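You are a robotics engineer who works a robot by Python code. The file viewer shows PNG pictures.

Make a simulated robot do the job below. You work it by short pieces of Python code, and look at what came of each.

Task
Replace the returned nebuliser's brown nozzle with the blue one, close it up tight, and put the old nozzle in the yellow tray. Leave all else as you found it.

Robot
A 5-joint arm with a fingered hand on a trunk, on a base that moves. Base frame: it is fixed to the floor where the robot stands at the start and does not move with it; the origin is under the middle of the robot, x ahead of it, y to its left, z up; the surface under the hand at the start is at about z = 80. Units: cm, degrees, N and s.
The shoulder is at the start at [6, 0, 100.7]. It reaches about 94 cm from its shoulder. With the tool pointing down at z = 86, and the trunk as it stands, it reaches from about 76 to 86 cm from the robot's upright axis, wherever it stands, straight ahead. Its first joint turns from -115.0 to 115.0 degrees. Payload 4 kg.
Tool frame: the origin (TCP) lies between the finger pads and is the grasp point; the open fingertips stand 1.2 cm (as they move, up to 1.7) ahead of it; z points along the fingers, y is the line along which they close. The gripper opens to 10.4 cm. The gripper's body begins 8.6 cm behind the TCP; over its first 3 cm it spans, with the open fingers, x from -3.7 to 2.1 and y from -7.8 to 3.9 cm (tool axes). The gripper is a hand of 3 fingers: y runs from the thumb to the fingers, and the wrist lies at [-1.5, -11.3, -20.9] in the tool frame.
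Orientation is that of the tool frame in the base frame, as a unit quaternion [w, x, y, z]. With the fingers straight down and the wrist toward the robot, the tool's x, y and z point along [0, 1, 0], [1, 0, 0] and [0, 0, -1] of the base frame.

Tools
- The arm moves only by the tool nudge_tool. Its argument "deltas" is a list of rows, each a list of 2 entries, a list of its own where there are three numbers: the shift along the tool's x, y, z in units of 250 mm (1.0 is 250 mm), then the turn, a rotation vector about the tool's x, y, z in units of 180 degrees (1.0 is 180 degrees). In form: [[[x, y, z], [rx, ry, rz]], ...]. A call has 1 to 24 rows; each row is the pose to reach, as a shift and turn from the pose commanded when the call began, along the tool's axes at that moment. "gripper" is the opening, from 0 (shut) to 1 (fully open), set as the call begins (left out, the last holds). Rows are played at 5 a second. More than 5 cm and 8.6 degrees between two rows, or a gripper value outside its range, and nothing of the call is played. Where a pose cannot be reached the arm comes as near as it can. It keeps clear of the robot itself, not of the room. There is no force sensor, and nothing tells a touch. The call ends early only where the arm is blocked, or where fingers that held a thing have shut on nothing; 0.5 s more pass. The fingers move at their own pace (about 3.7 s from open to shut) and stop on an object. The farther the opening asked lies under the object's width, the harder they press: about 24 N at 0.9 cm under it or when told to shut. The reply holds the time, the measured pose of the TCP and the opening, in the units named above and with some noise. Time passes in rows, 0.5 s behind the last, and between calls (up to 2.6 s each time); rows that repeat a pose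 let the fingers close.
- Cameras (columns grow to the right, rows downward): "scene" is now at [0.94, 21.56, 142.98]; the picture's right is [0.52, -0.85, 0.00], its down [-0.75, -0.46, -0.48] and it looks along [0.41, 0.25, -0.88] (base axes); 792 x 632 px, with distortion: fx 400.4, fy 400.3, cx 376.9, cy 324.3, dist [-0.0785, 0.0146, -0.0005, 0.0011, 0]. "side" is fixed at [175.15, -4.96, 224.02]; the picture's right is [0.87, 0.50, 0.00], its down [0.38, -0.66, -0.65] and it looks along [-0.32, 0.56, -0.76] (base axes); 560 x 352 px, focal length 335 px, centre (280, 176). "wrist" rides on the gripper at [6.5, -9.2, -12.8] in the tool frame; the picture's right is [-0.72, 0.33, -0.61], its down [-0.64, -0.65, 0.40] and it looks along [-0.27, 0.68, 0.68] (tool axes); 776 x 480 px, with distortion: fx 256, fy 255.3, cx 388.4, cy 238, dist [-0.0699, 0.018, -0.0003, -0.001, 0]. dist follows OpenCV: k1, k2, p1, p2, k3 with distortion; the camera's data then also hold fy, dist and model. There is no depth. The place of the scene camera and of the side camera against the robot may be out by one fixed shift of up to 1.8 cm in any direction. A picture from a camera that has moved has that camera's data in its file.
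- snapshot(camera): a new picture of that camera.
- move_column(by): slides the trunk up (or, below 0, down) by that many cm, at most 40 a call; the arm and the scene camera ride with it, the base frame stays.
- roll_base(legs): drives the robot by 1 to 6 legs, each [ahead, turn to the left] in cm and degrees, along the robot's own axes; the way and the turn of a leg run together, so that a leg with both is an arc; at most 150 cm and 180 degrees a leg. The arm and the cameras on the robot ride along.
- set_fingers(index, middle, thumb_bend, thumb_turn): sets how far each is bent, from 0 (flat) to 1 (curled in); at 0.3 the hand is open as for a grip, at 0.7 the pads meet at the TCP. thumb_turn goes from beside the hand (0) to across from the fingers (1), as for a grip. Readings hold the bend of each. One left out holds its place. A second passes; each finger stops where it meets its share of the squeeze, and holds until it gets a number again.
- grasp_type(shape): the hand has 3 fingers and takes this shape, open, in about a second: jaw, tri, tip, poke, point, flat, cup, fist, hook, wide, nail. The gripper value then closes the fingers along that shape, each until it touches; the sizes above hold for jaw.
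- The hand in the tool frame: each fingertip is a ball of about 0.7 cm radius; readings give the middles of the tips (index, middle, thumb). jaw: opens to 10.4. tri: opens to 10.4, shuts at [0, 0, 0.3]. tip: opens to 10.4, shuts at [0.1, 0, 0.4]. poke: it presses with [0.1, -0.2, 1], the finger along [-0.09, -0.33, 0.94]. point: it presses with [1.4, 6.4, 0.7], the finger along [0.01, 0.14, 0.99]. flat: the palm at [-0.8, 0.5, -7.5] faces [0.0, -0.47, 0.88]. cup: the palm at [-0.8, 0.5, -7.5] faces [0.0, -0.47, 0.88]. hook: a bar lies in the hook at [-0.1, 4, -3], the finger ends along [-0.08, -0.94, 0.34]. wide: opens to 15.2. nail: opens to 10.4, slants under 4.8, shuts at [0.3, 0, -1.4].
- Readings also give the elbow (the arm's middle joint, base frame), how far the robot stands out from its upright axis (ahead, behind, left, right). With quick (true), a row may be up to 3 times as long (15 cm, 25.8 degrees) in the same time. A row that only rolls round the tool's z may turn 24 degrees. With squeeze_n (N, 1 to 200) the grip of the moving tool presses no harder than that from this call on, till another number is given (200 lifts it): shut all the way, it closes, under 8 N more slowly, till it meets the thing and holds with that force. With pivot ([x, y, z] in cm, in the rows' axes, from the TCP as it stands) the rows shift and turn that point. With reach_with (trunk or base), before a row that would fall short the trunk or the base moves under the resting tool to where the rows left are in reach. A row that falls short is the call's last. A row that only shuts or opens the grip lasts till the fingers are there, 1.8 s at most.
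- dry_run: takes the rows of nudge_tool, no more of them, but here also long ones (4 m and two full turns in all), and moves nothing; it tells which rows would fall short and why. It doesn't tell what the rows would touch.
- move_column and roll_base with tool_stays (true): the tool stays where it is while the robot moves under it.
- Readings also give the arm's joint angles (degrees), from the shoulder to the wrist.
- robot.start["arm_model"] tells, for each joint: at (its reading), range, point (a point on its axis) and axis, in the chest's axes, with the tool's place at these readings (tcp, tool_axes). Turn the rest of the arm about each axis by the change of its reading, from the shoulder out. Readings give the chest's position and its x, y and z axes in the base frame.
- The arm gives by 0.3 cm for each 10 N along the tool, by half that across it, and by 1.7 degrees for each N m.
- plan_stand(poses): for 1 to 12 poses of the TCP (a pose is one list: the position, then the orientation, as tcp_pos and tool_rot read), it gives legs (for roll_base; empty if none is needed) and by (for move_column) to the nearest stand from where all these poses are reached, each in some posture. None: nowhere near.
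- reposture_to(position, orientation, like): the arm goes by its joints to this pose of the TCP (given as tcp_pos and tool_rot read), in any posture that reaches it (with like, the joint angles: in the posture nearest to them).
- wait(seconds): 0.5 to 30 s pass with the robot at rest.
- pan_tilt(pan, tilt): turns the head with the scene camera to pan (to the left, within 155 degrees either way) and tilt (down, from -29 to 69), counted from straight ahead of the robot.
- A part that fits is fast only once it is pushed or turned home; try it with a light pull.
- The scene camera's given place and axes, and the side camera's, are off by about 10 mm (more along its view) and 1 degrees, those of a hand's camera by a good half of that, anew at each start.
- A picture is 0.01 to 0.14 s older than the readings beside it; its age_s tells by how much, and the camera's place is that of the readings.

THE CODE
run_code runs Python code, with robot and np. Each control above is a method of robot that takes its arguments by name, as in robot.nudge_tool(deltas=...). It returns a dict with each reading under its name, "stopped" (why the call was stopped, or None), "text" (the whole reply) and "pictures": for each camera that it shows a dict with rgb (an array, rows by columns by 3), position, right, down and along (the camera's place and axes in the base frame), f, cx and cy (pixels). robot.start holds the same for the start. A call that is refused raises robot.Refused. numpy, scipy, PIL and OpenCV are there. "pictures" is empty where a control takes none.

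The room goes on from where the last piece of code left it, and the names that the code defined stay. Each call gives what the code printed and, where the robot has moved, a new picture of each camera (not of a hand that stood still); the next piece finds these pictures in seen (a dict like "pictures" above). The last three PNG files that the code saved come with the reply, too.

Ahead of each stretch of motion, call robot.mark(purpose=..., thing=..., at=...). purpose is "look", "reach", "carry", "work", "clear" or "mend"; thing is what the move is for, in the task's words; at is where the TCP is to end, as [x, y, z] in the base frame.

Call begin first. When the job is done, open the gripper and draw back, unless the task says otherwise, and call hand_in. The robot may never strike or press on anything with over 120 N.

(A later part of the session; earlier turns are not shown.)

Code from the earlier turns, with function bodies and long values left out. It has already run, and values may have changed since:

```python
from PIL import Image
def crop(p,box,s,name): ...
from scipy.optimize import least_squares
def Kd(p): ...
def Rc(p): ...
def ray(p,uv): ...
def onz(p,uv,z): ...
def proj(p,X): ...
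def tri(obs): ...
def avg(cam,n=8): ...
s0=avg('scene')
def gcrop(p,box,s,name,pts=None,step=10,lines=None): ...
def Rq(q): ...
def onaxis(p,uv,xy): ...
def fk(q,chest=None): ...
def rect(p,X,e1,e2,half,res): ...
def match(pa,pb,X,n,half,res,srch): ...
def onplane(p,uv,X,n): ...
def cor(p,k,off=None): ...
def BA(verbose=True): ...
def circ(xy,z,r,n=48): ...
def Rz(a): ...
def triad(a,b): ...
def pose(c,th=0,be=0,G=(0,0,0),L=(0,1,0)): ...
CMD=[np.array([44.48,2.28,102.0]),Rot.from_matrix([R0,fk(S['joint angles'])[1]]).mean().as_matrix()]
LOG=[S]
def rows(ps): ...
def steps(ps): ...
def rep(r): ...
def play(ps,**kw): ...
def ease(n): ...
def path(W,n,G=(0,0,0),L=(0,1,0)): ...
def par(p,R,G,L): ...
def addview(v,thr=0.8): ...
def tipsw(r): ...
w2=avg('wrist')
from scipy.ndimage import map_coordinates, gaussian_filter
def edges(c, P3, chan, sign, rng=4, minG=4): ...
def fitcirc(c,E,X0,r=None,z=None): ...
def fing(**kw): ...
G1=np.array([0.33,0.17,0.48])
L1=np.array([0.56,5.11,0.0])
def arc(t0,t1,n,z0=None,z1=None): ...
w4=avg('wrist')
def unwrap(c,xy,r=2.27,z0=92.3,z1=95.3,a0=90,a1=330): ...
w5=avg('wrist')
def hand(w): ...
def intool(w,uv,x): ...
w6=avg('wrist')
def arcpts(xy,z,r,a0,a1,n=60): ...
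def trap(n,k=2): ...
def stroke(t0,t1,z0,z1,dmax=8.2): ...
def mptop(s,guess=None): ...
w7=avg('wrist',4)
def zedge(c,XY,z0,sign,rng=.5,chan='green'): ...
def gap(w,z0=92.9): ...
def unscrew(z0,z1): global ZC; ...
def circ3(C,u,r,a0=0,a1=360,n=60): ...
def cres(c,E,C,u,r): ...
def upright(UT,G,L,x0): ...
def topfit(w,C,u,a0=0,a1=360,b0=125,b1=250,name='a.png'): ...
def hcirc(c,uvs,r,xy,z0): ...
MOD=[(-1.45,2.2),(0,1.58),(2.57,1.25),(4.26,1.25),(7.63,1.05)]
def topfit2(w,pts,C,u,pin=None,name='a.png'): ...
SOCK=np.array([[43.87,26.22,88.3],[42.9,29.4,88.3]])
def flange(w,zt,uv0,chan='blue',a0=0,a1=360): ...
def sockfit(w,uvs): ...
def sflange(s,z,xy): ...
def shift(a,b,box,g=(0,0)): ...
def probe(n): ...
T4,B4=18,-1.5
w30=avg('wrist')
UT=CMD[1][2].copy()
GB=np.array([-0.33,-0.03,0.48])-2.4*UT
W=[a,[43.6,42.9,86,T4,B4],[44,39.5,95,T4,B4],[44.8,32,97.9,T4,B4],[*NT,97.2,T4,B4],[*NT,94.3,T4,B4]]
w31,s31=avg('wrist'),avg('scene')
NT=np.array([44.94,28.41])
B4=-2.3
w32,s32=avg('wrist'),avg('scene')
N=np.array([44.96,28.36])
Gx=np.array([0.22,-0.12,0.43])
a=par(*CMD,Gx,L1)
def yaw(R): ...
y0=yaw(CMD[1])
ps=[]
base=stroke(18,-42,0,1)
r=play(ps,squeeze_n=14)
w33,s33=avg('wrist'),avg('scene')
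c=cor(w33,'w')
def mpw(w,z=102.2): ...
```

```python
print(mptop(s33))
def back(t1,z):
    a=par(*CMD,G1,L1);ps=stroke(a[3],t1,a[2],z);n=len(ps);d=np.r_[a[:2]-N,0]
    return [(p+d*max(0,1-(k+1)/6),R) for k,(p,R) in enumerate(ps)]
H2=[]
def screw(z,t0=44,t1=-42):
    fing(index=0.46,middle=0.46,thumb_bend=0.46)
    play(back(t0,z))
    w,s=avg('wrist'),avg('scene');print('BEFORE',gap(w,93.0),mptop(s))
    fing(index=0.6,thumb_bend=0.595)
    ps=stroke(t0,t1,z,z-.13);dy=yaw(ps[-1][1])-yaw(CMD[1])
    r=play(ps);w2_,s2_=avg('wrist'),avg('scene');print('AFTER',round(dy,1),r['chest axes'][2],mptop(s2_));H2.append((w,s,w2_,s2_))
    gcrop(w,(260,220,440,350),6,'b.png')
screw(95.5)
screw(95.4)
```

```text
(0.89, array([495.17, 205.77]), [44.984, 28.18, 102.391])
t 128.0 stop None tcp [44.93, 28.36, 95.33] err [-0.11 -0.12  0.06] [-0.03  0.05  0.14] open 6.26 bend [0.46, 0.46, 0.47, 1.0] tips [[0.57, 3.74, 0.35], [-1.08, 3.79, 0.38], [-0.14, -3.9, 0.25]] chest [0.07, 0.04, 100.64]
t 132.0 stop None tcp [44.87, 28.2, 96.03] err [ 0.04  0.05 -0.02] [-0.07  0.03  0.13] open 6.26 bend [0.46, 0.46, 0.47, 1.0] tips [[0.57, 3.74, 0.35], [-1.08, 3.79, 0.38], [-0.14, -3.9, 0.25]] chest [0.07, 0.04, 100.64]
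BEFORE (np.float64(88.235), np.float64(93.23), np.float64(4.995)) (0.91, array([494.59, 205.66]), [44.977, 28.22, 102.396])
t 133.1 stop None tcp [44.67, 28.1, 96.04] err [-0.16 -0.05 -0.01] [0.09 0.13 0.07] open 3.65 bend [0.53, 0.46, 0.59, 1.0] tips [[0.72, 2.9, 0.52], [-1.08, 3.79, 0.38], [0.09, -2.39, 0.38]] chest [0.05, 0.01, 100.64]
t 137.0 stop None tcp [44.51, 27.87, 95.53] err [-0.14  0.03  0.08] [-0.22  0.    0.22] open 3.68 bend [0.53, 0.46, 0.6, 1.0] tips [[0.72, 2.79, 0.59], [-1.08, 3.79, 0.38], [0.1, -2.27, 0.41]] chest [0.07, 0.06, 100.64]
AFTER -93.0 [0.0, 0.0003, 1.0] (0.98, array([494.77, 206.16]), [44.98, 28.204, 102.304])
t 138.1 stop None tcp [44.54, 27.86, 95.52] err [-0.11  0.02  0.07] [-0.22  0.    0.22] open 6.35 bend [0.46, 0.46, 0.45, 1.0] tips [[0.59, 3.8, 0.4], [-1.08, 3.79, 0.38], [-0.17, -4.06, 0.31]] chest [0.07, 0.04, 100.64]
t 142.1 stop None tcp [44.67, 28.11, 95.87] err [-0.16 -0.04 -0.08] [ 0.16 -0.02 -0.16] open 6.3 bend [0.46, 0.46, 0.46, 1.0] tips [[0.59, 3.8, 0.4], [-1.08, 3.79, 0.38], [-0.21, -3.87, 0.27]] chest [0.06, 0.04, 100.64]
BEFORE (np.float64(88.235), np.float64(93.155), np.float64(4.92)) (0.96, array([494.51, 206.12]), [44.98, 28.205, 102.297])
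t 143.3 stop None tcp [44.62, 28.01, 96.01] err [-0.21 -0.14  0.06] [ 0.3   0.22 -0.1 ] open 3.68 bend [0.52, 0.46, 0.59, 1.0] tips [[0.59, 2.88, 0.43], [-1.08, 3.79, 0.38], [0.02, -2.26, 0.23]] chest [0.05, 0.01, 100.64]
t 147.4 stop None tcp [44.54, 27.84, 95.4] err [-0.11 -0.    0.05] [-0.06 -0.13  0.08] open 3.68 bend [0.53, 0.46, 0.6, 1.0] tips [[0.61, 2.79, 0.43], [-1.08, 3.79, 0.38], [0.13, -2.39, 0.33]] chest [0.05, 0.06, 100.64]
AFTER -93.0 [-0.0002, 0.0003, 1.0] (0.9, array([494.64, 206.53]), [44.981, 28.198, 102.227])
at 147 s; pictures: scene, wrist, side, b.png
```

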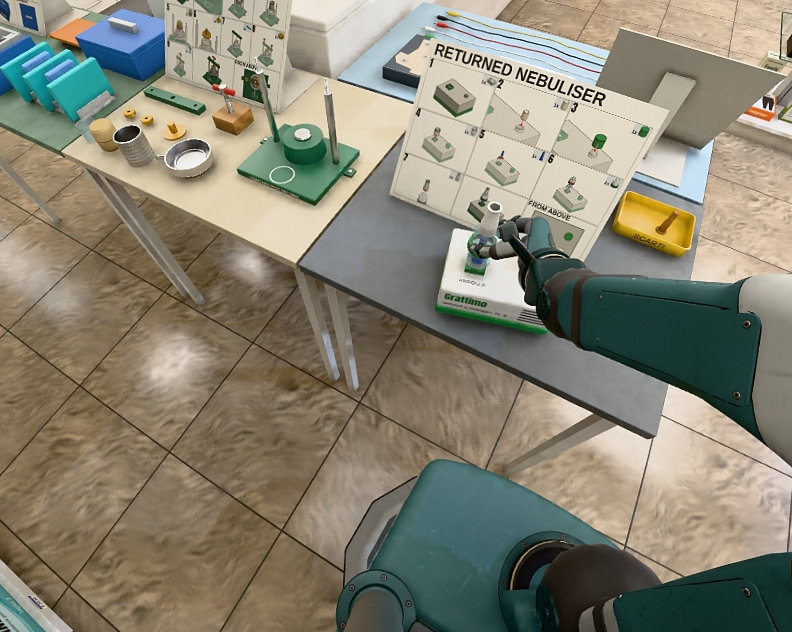

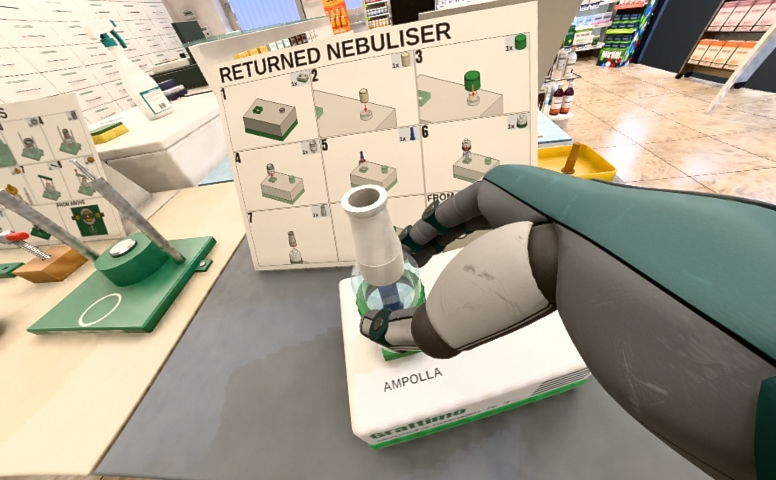

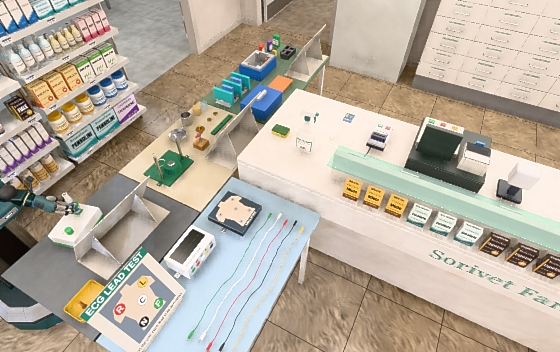

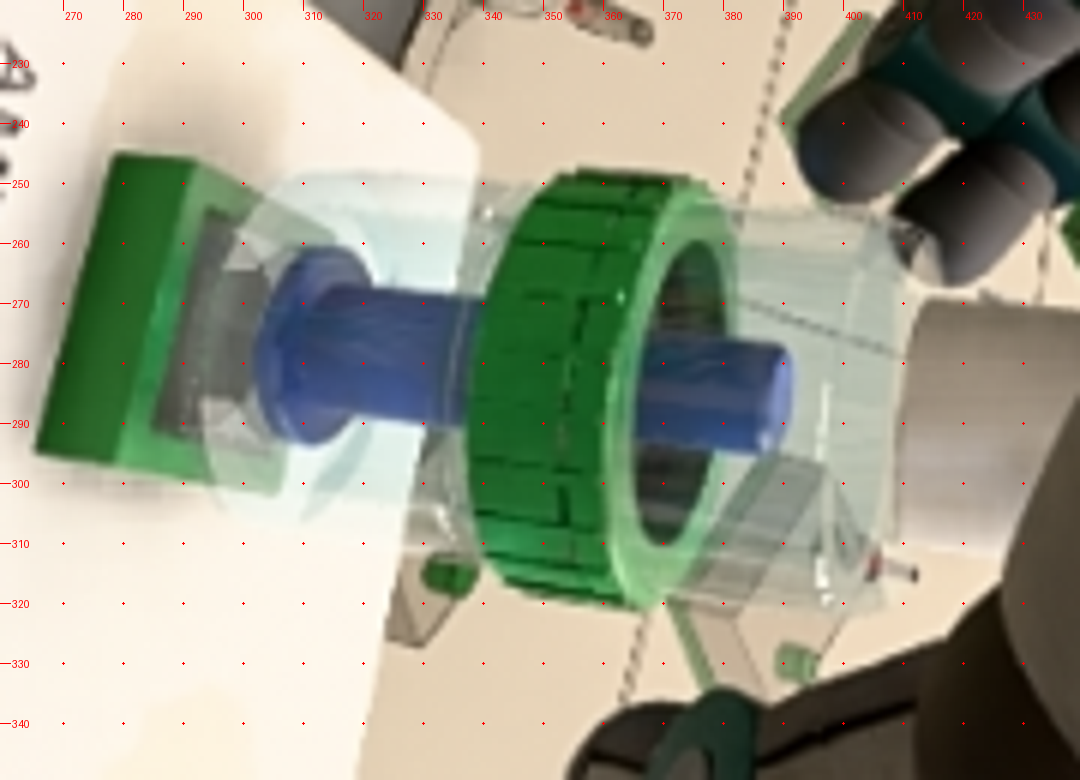

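```python
screw(95.32);screw(95.24);screw(95.17)
```

```text
t 148.5 stop None tcp [44.54, 27.86, 95.4] err [-0.11  0.02  0.05] [-0.12 -0.05  0.11] open 6.27 bend [0.46, 0.46, 0.46, 1.0] tips [[0.46, 3.86, 0.38], [-1.08, 3.79, 0.38], [-0.03, -3.91, 0.28]] chest [0.07, 0.04, 100.64]
t 152.5 stop None tcp [44.79, 28.17, 95.87] err [-0.04  0.02 -0.  ] [ 0.01  0.04 -0.08] open 6.23 bend [0.46, 0.46, 0.46, 1.0] tips [[0.46, 3.86, 0.38], [-1.08, 3.79, 0.38], [-0.03, -3.91, 0.28]] chest [0.08, 0.05, 100.64]
BEFORE (np.float64(88.305), np.float64(93.14), np.float64(4.835)) (0.87, array([494.38, 206.52]), [44.977, 28.219, 102.231])
t 153.8 stop None tcp [44.73, 28.19, 95.96] err [-0.1   0.04  0.09] [ 0.01  0.04 -0.08] open 3.63 bend [0.54, 0.46, 0.59, 1.0] tips [[0.61, 2.79, 0.56], [-1.08, 3.79, 0.38], [0.11, -2.33, 0.35]] chest [0.06, 0.01, 100.64]
t 157.6 stop None tcp [44.5, 27.84, 95.09] err [-0.15 -0.   -0.18] [-0.28  0.09  0.25] open 3.67 bend [0.53, 0.46, 0.6, 1.0] tips [[0.72, 2.8, 0.53], [-1.08, 3.79, 0.38], [0.1, -2.3, 0.42]] chest [0.06, 0.06, 100.64]
AFTER -93.0 [-0.0001, 0.0004, 1.0] (0.98, array([494.57, 207.06]), [44.983, 28.187, 102.128])
t 158.8 stop None tcp [44.54, 27.8, 95.1] err [-0.11 -0.04 -0.17] [-0.28  0.09  0.25] open 6.28 bend [0.46, 0.46, 0.47, 1.0] tips [[0.6, 3.88, 0.45], [-1.08, 3.79, 0.38], [-0.09, -3.91, 0.3]] chest [0.07, 0.04, 100.64]
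t 162.9 stop None tcp [44.7, 28.2, 95.68] err [-0.13  0.05 -0.11] [-0.03 -0.01  0.01] open 6.28 bend [0.46, 0.46, 0.46, 1.0] tips [[0.6, 3.88, 0.45], [-1.08, 3.79, 0.38], [-0.09, -3.91, 0.3]] chest [0.07, 0.04, 100.64]
BEFORE (np.float64(88.29), np.float64(93.005), np.float64(4.715)) (0.91, array([494.24, 207.02]), [44.979, 28.211, 102.128])
t 164.2 stop None tcp [44.76, 28.13, 95.88] err [-0.07 -0.02  0.09] [-0.03 -0.01  0.01] open 3.65 bend [0.53, 0.46, 0.59, 1.0] tips [[0.57, 2.8, 0.53], [-1.08, 3.79, 0.38], [0.09, -2.28, 0.45]] chest [0.04, -0.0, 100.64]
t 168.1 stop None tcp [44.45, 27.89, 95.23] err [-0.2   0.05  0.04] [-0.3  -0.06  0.19] open 3.68 bend [0.53, 0.46, 0.6, 1.0] tips [[0.57, 2.8, 0.53], [-1.08, 3.79, 0.38], [0.09, -2.28, 0.45]] chest [0.06, 0.06, 100.64]
AFTER -93.0 [-0.0001, 0.0003, 1.0] (0.9, array([494.4 , 207.39]), [44.981, 28.198, 102.058])
t 169.1 stop None tcp [44.48, 27.87, 95.2] err [-0.17  0.03  0.01] [-0.33 -0.02  0.13] open 6.3 bend [0.46, 0.46, 0.47, 1.0] tips [[0.57, 3.79, 0.4], [-1.08, 3.79, 0.38], [-0.06, -4.08, 0.36]] chest [0.07, 0.04, 100.64]
t 173.1 stop None tcp [44.75, 28.15, 95.6] err [-0.08 -0.   -0.12] [ 0.13  0.13 -0.04] open 6.26 bend [0.46, 0.46, 0.47, 1.0] tips [[0.57, 3.79, 0.4], [-1.08, 3.79, 0.38], [-0.09, -3.91, 0.27]] chest [0.08, 0.05, 100.64]
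BEFORE (np.float64(88.19), np.float64(92.86), np.float64(4.67)) (0.91, array([494.09, 207.46]), [44.978, 28.217, 102.048])
t 174.4 stop None tcp [44.67, 28.01, 95.74] err [-0.16 -0.14  0.02] [ 0.18  0.13 -0.14] open 3.65 bend [0.53, 0.46, 0.6, 1.0] tips [[0.72, 2.82, 0.48], [-1.08, 3.79, 0.38], [0.08, -2.37, 0.34]] chest [0.04, -0.01, 100.65]
t 178.5 stop None tcp [44.61, 27.91, 95.11] err [-0.04  0.07 -0.01] [-0.03  0.08 -0.  ] open 3.69 bend [0.53, 0.46, 0.61, 1.0] tips [[0.69, 2.69, 0.46], [-1.08, 3.79, 0.38], [0.01, -2.42, 0.38]] chest [0.06, 0.05, 100.64]
AFTER -93.0 [-0.0001, 0.0002, 1.0] (0.93, array([494.12, 207.86]), [44.98, 28.203, 101.969])
at 178 s; pictures: scene, wrist, side, b.png
```

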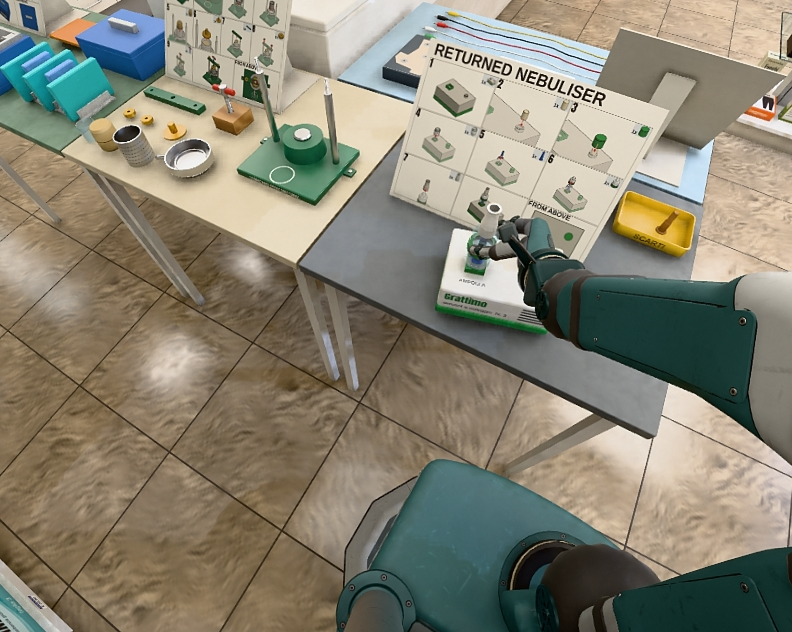

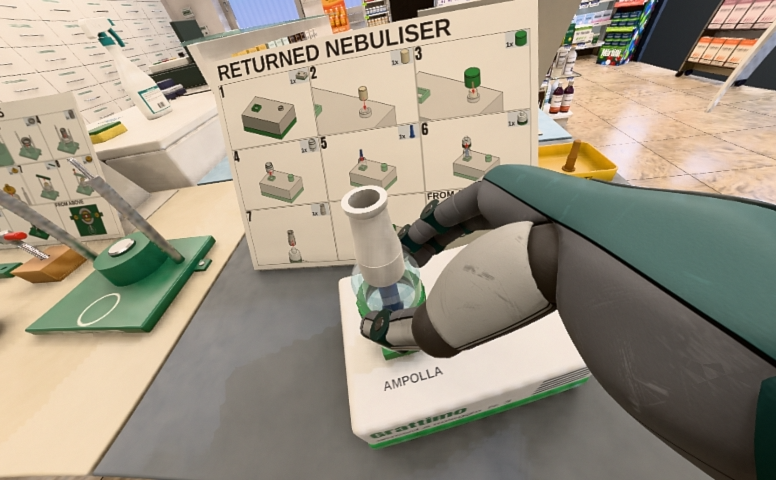

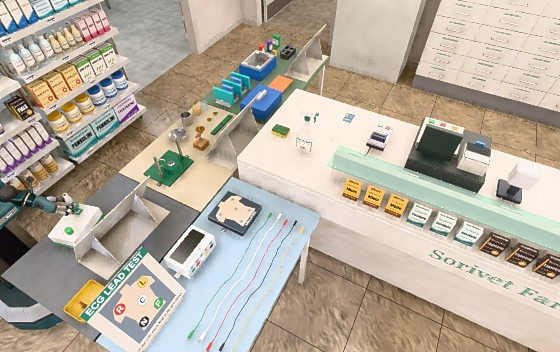

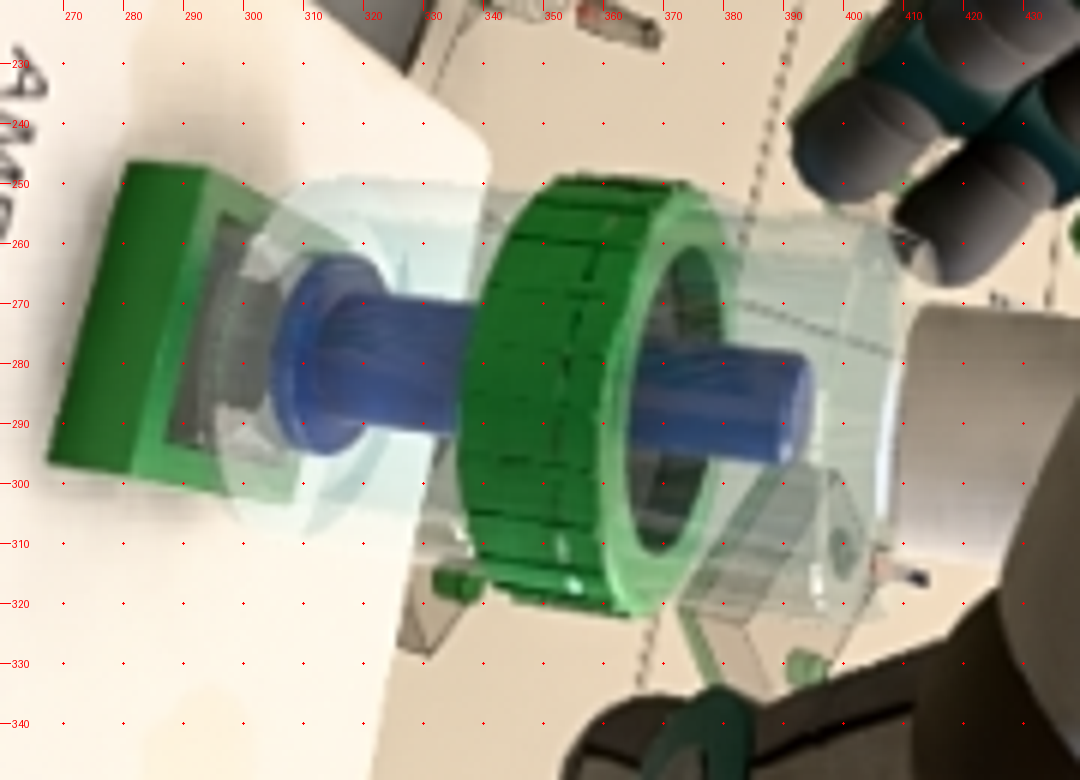

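```python
def ribs(w,zb=92.78):
    c=cor(w,'w');az=np.degrees(np.arctan2(c['position'][1]-28.3,c['position'][0]-45))%360
    x=np.array([45.03,28.3])
    for it in range(2):
        E=edges(c,arcpts(x,zb,2.2,az-75,az+25),'green',-1,3,8);D=np.array([ray(c,e)[1] for e in E])
        x=least_squares(lambda x:cres(c,D,np.r_[x,zb],np.array([0,0,1.]),2.2)/.02,x,loss='cauchy').x
    im=unwrap(c,x,2.22,zb-.3,zb+1.7);g=im[45:75,:,1].astype(float).mean(0);g=gaussian_filter(g,25)-gaussian_filter(g,3);A=90+np.arange(len(g))/5
    m=(A>az-58)&(A<az-13);z=np.sum(np.maximum(g[m],0)**2*np.exp(2j*np.pi*A[m]/15))
    return round(float(np.angle(z)/2/np.pi*15%15),1),im
print([ribs(w)[0] for w in(w2,w4,w5)],ribs(w6,92.87)[0],[ribs(h[0],93.25-.085*i)[0] for i,h in enumerate(H2)])
fing(index=0.46,middle=0.46,thumb_bend=0.46)
N=np.array([44.93,28.31])
play(back(44,95.07),squeeze_n=20)
r=fing(index=0.62,thumb_bend=0.615);print(r['chest axes'][2])
TT=[];Y0=yaw(CMD[1])
def note():
    w,s=avg('wrist'),avg('scene');ph,im=ribs(w);TT.append((w,s,im));print('yaw',round(yaw(CMD[1])-Y0,1),'phase',ph,gap(w,92.8),LOG[-1]['chest axes'])
    Image.fromarray(np.vstack([t[2] for t in TT])).save('a.png')
note()
play(stroke(44,11,95.07,95.03));note()
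```

```text
[1.6, 14.2, 12.8] 3.6 [0.3, 1.3, 14.7, 13.6, 13.3]
t 179.6 stop None tcp [44.62, 27.91, 95.1] err [-0.03  0.07 -0.02] [-0.03  0.08 -0.  ] open 6.33 bend [0.46, 0.46, 0.46, 1.0] tips [[0.68, 3.74, 0.43], [-1.08, 3.79, 0.38], [-0.23, -4.01, 0.29]] chest [0.07, 0.04, 100.64]
t 183.5 stop None tcp [44.74, 28.06, 95.57] err [-0.06 -0.04 -0.05] [-0.03 -0.01  0.04] open 6.31 bend [0.46, 0.46, 0.46, 1.0] tips [[0.68, 3.74, 0.43], [-1.08, 3.79, 0.38], [-0.2, -3.93, 0.34]] chest [0.08, 0.05, 100.64]
t 184.8 stop None tcp [44.71, 28.01, 95.75] err [-0.09 -0.09  0.13] [ 0.12  0.02 -0.01] open 3.64 bend [0.52, 0.46, 0.6, 1.0] tips [[0.7, 2.93, 0.65], [-1.08, 3.79, 0.38], [0.05, -2.14, 0.41]] chest [0.05, -0.01, 100.64]
[-0.0003, -0.0004, 1.0]
yaw 0.0 phase 12.2 (np.float64(88.245), np.float64(92.815), np.float64(4.57)) [[1.0, -0.0002, 0.0003], [0.0002, 1.0, 0.0004], [-0.0003, -0.0004, 1.0]]
t 187.1 stop None tcp [44.79, 27.92, 95.56] err [-0.18 -0.04  0.04] [ 0.05 -0.16  0.41] open 3.63 bend [0.52, 0.46, 0.63, 1.0] tips [[0.81, 2.75, 0.65], [-1.08, 3.79, 0.38], [-0.24, -2.25, 0.48]] chest [-0.06, -0.05, 100.73]
yaw -36.9 phase 6.6 (np.float64(88.005), np.float64(92.54), np.float64(4.535)) [[1.0, 0.0002, 0.0007], [-0.0002, 1.0, 0.0002], [-0.0007, -0.0002, 1.0]]
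at 187 s; pictures: scene, wrist, side, a.png
```

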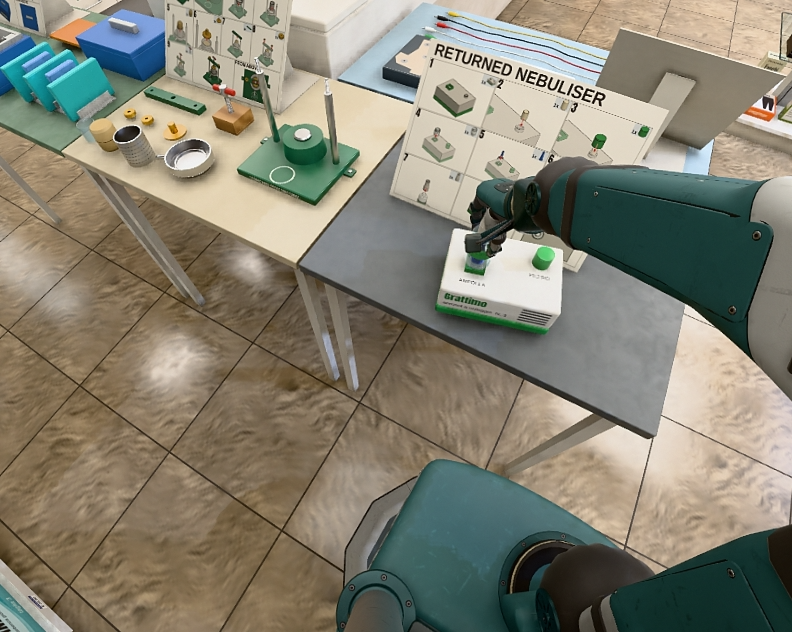

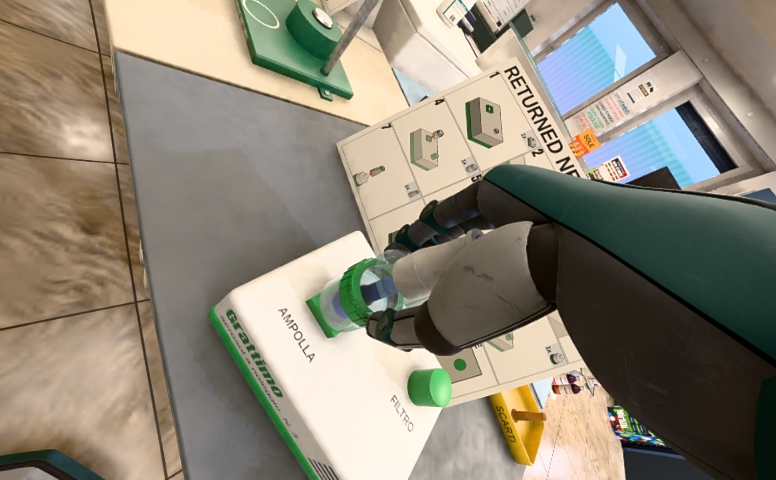

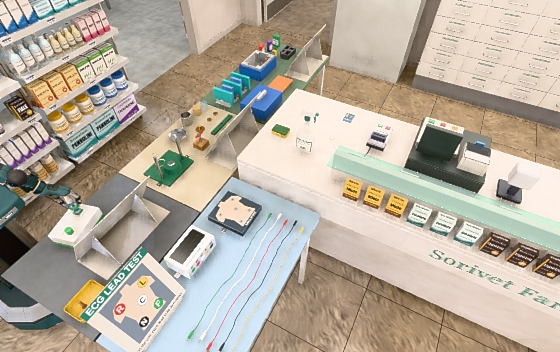

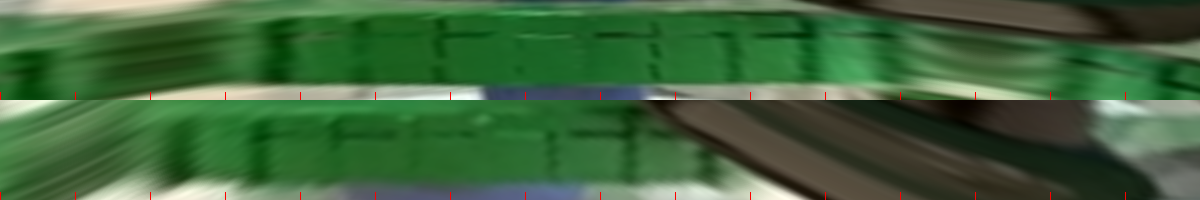

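```python
G1=np.array([0.30,0.33,0.48])
play(stroke(11,1.5,95.03,95.03));note()
```

```text
t 188.3 stop None tcp [44.77, 27.98, 95.49] err [-0.02  0.12  0.01] [ 0.2  -0.22 -0.  ] open 3.64 bend [0.53, 0.46, 0.57, 1.0] tips [[0.7, 2.64, 0.61], [-1.08, 3.79, 0.38], [0.08, -2.41, 0.31]] chest [-0.03, 0.03, 100.62]
yaw -47.2 phase 3.1 (np.float64(88.18), np.float64(92.62), np.float64(4.44)) [[1.0, 0.0001, 0.0002], [-0.0001, 1.0, -0.0003], [-0.0002, 0.0003, 1.0]]
at 188 s; pictures: scene, wrist, side, a.png
```

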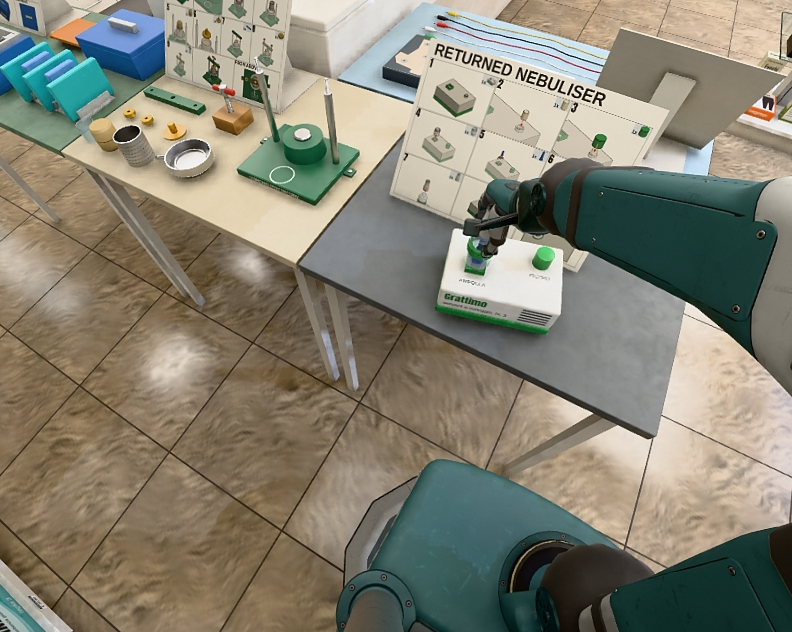

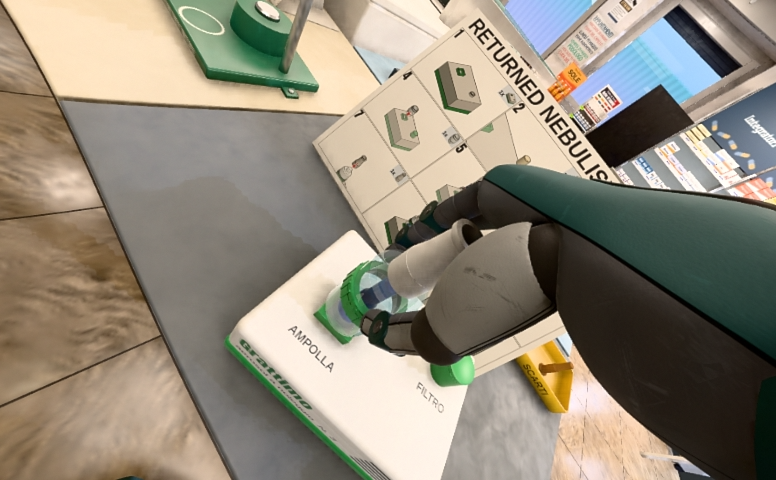

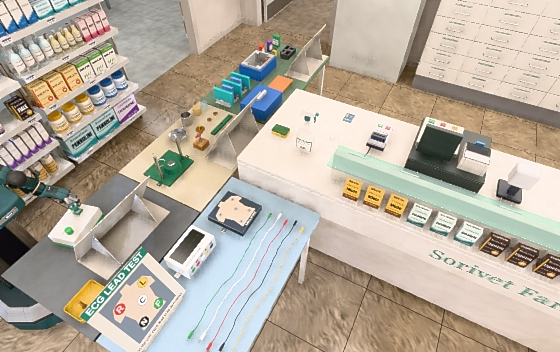

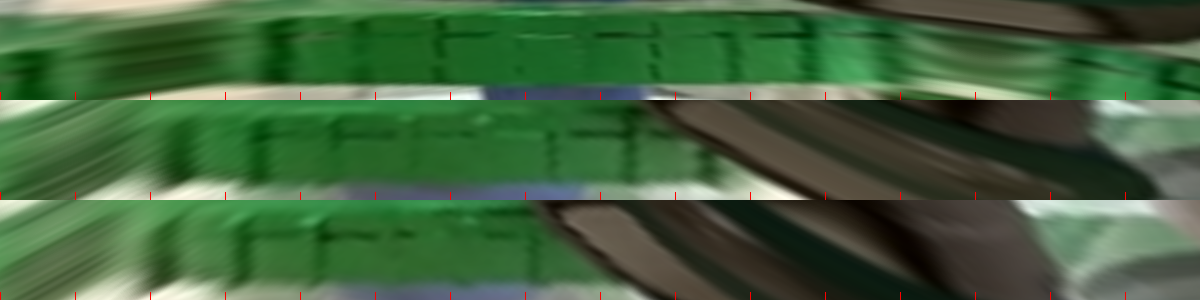

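```python
r=fing(index=0.62,thumb_bend=0.62);print(r['chest axes'][2])
G1=np.array([0.33,0.22,0.48])
play(stroke(1.5,-8,95.03,95.03));note()
```

```text
t 189.1 stop None tcp [44.66, 27.95, 95.57] err [-0.13  0.09  0.09] [ 0.1  -0.16  0.  ] open 3.63 bend [0.53, 0.46, 0.61, 1.0] tips [[0.7, 2.64, 0.61], [-1.08, 3.79, 0.38], [0.06, -2.32, 0.43]] chest [-0.04, 0.04, 100.62]
[-0.0002, 0.0004, 1.0]
t 190.4 stop None tcp [44.62, 27.99, 95.54] err [-0.23  0.15  0.11] [-0.07 -0.07  0.26] open 3.63 bend [0.53, 0.46, 0.62, 1.0] tips [[0.7, 2.64, 0.61], [-1.08, 3.79, 0.38], [-0.1, -2.39, 0.33]] chest [-0.04, 0.05, 100.62]
yaw -57.5 phase 13.3 (np.float64(88.53), np.float64(92.87), np.float64(4.34)) [[1.0, 0.0001, 0.0002], [-0.0001, 1.0, -0.0005], [-0.0002, 0.0005, 1.0]]
at 190 s; pictures: scene, wrist, side, a.png
```

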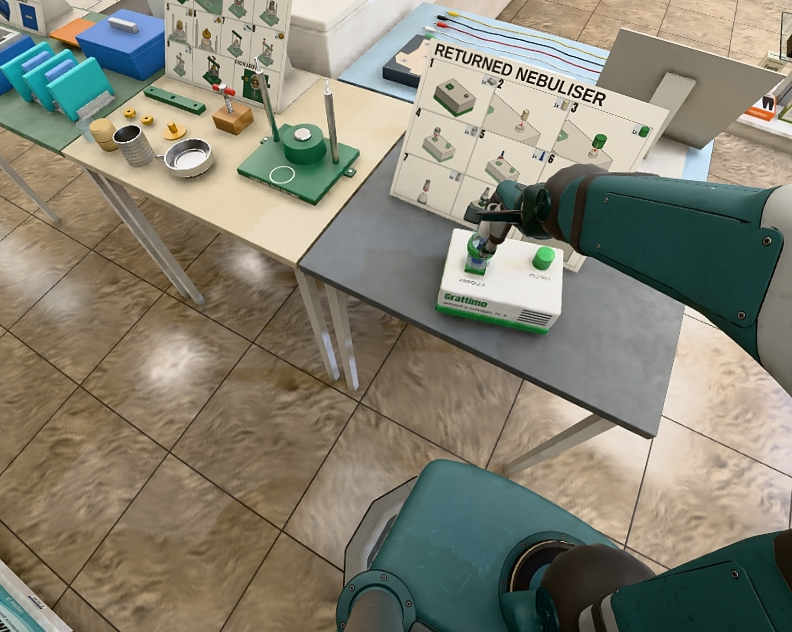

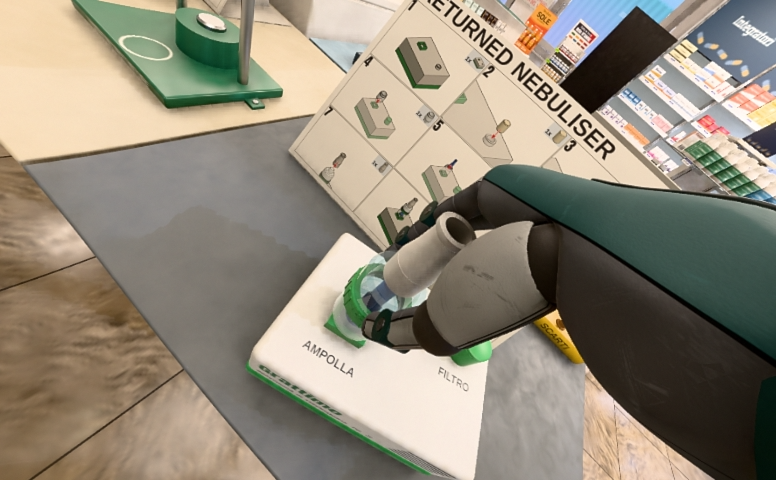

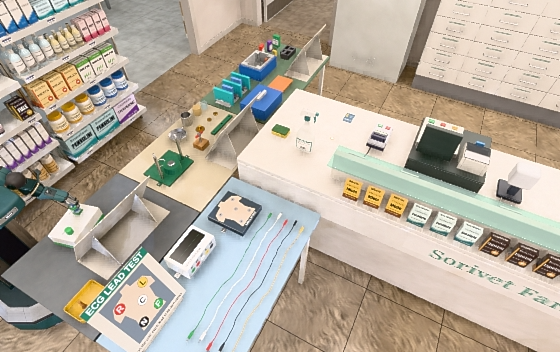

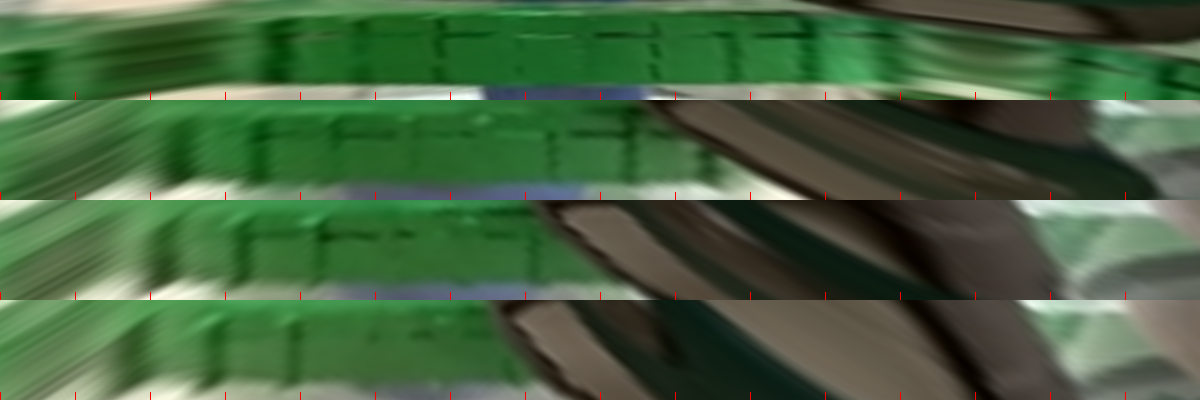

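```python
play(stroke(-8,-10,95.03,95.03)[-1:],squeeze_n=32)
r=fing(index=0.64,thumb_bend=0.64);print(r['chest axes'][2])
play(stroke(-10,-19,95.03,95.03));note()
gcrop(TT[-1][0],(310,170,480,370),6,'b.png',pts=proj(cor(TT[-1][0],'w'),SOCK))
```

```text
t 190.9 stop None tcp [44.72, 28.16, 95.46] err [-0.12  0.32  0.04] [-0.19  0.01  0.6 ] open 3.63 bend [0.53, 0.46, 0.62, 1.0] tips [[0.7, 2.64, 0.61], [-1.08, 3.79, 0.38], [-0.1, -2.39, 0.33]] chest [-0.04, 0.03, 100.62]
t 191.9 stop None tcp [44.64, 28.05, 95.5] err [-0.2   0.21  0.08] [-0.13  0.12  0.45] open 3.53 bend [0.52, 0.46, 0.64, 1.0] tips [[0.79, 2.82, 0.58], [-1.08, 3.79, 0.38], [0.02, -2.24, 0.53]] chest [-0.1, 0.06, 100.77]
[-0.0007, 0.0001, 1.0]
t 193.0 stop None tcp [44.49, 28.13, 95.53] err [-0.28  0.32  0.16] [-0.28  0.09  0.62] open 3.46 bend [0.52, 0.46, 0.65, 1.0] tips [[0.89, 2.71, 0.59], [-1.08, 3.79, 0.38], [-0.41, -2.01, 0.43]] chest [-0.09, 0.07, 100.77]
yaw -69.3 phase 12.4 (np.float64(88.315), np.float64(92.71), np.float64(4.395)) [[1.0, 0.0001, 0.0006], [-0.0001, 1.0, -0.0002], [-0.0006, 0.0002, 1.0]]
at 193 s; pictures: scene, wrist, side, a.png, b.png
```

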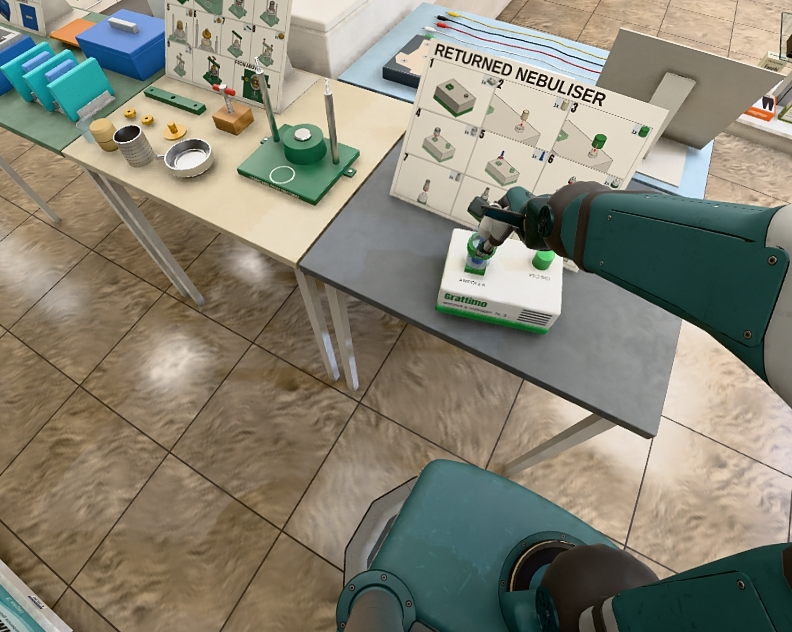

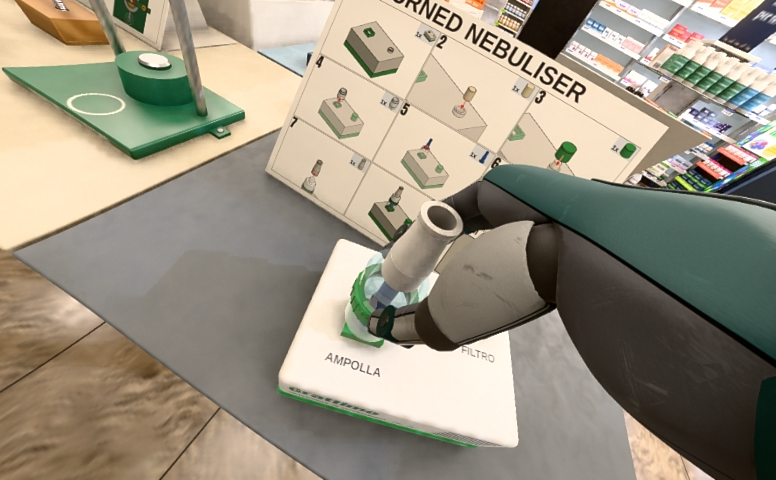

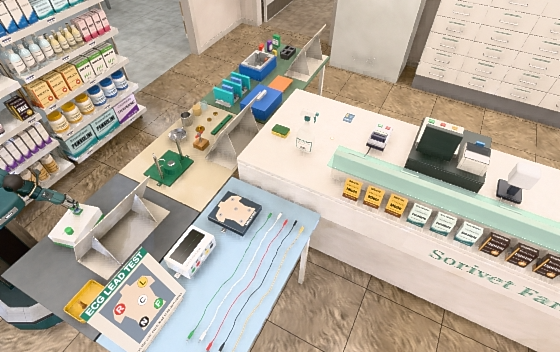

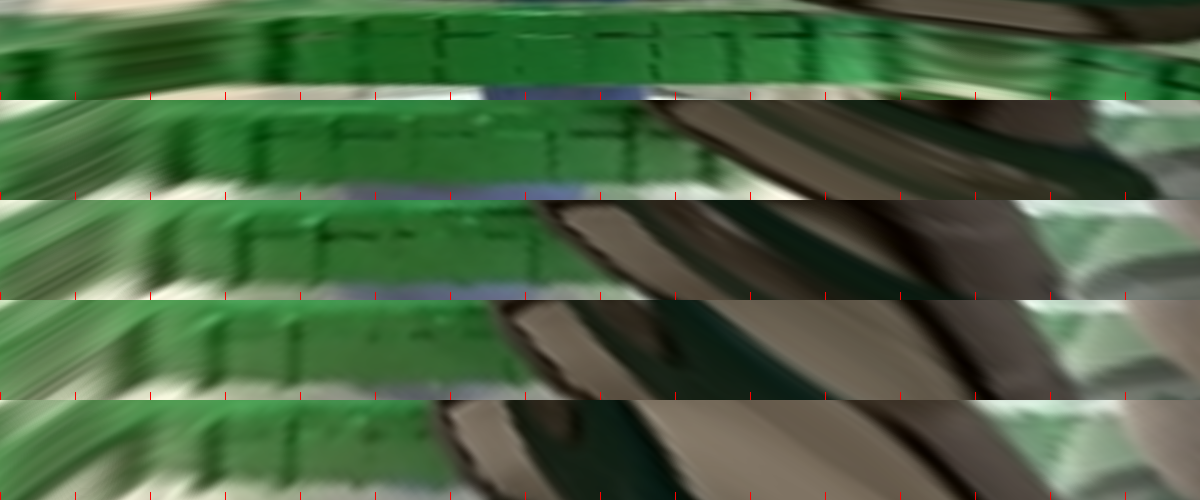

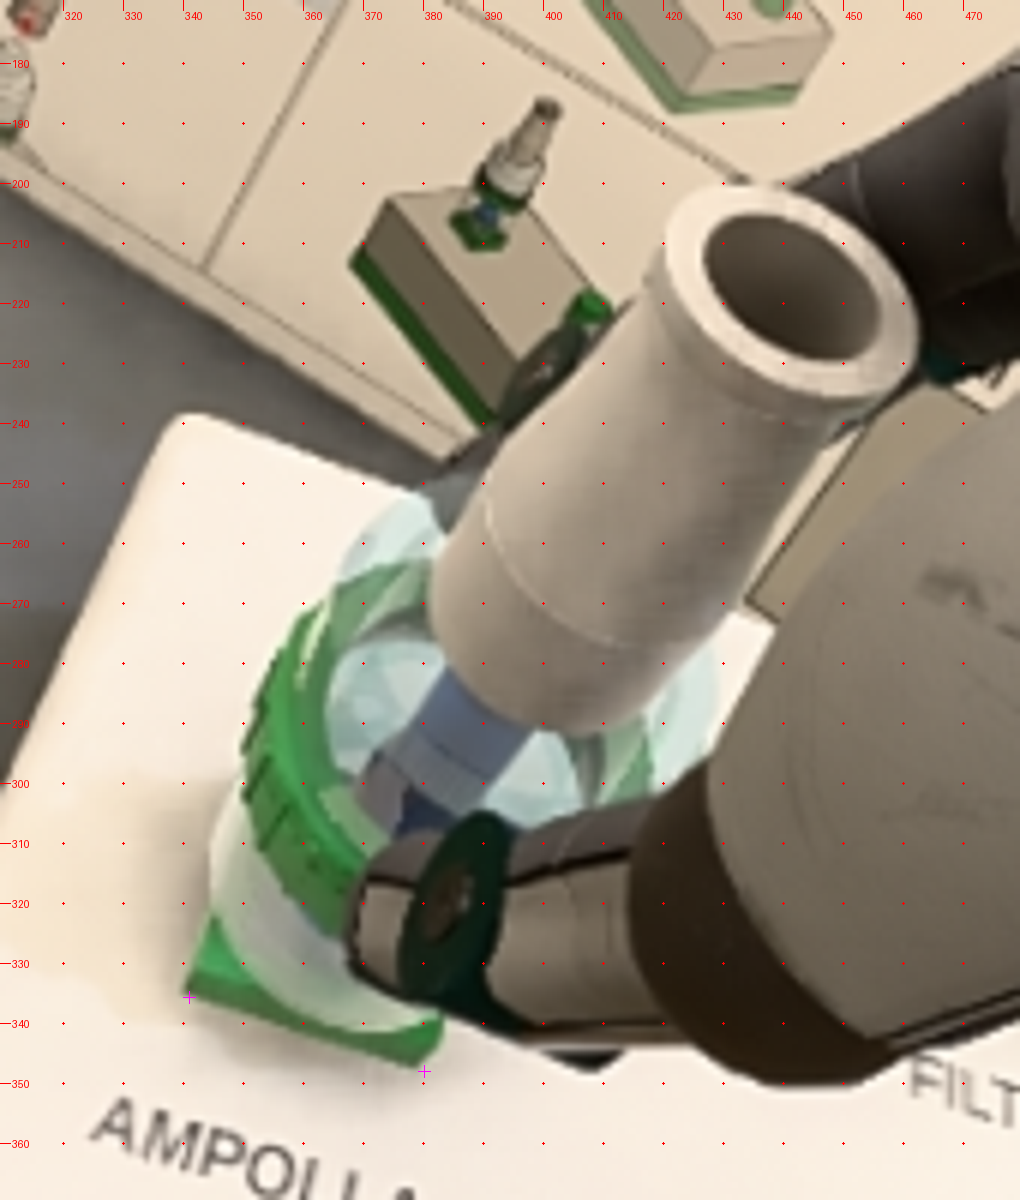

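```python
a=par(*CMD,G1,L1)
W=[a,np.r_[a[:3]-4*CMD[1][:,2],a[3:]],np.r_[a[:3]-9*CMD[1][:,2],a[3:]],[46,14,108,-10,0]]
ps=path(W,12,G1,L1);print(steps(ps));d=robot.dry_run(deltas=rows(ps))['text'];print(d);assert 'every row' in d
robot.mark(purpose='clear',thing="nebuliser's top",at=[float(v) for v in ps[-1][0]])
r=fing(index=0.44,middle=0.44,thumb_bend=0.44);assert r['opening']>6
note()
r=play(ps,gripper=1.0,squeeze_n=200)
wf,sf=avg('wrist'),avg('scene')
print('start',mptop(s0),'end',mptop(sf))
for n,b in(('housing',(432,285,500,320)),('housing R',(510,300,565,335)),('filter',(528,244,558,272)),('socket',(458,265,488,280)),('card',(420,60,560,130)),('mouth',(486,202,502,214)),('table',(290,250,330,285))): print(n,shift(s0,sf,b))
Image.fromarray(np.hstack([i['rgb'][190:290,450:520] for i in (s0,sf)])).resize((1260,900),Image.BICUBIC).save('b.png')
gcrop(wf,(100,130,330,330),5,'c.png')
```

```text
(np.float64(2.720869487505976), np.float64(2.029313882480976))
every row is in reach
fingertips at the last pose, as now bent (base frame): [[48.6, 14.5, 107.9], [49.5, 12.5, 107.7], [43.8, 13.4, 108.0]]
t 194.1 stop None tcp [44.72, 27.89, 95.43] err [-0.05  0.08  0.06] [ 0.07 -0.11  0.  ] open 6.9 bend [0.44, 0.44, 0.43, 1.0] tips [[0.78, 4.14, 0.41], [-1.11, 4.07, 0.42], [-0.08, -4.28, 0.25]] chest [0.01, -0.04, 100.7]
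yaw -69.3 phase 12.6 (np.float64(88.165), np.float64(92.54), np.float64(4.375)) [[1.0, -0.0001, 0.0], [0.0001, 1.0, -0.0001], [0.0, 0.0001, 1.0]]
t 197.0 stop None tcp [45.78, 13.55, 108.45] err [-0.   -0.03  0.05] [-0.09 -0.03  0.19] open 9.82 bend [0.3, 0.3, 0.34, 0.97] tips [[0.64, 5.83, 0.41], [-1.09, 5.85, 0.39], [0.02, -5.85, 0.21]] chest [0.01, -0.04, 100.7]
start (1.0, array([493.74, 208.04]), [44.975, 28.233, 101.92]) end (1.0, array([493.76, 208.04]), [44.976, 28.227, 101.926])
housing [-0.03  0.02]
housing R [-0.05  0.07]
filter [-0.    0.02]
socket [-0.05  0.05]
card [ 0.01 -0.02]
mouth [-0.   -0.03]
table [0.   0.01]
at 197 s; pictures: scene, wrist, side, a.png, b.png, c.png
```

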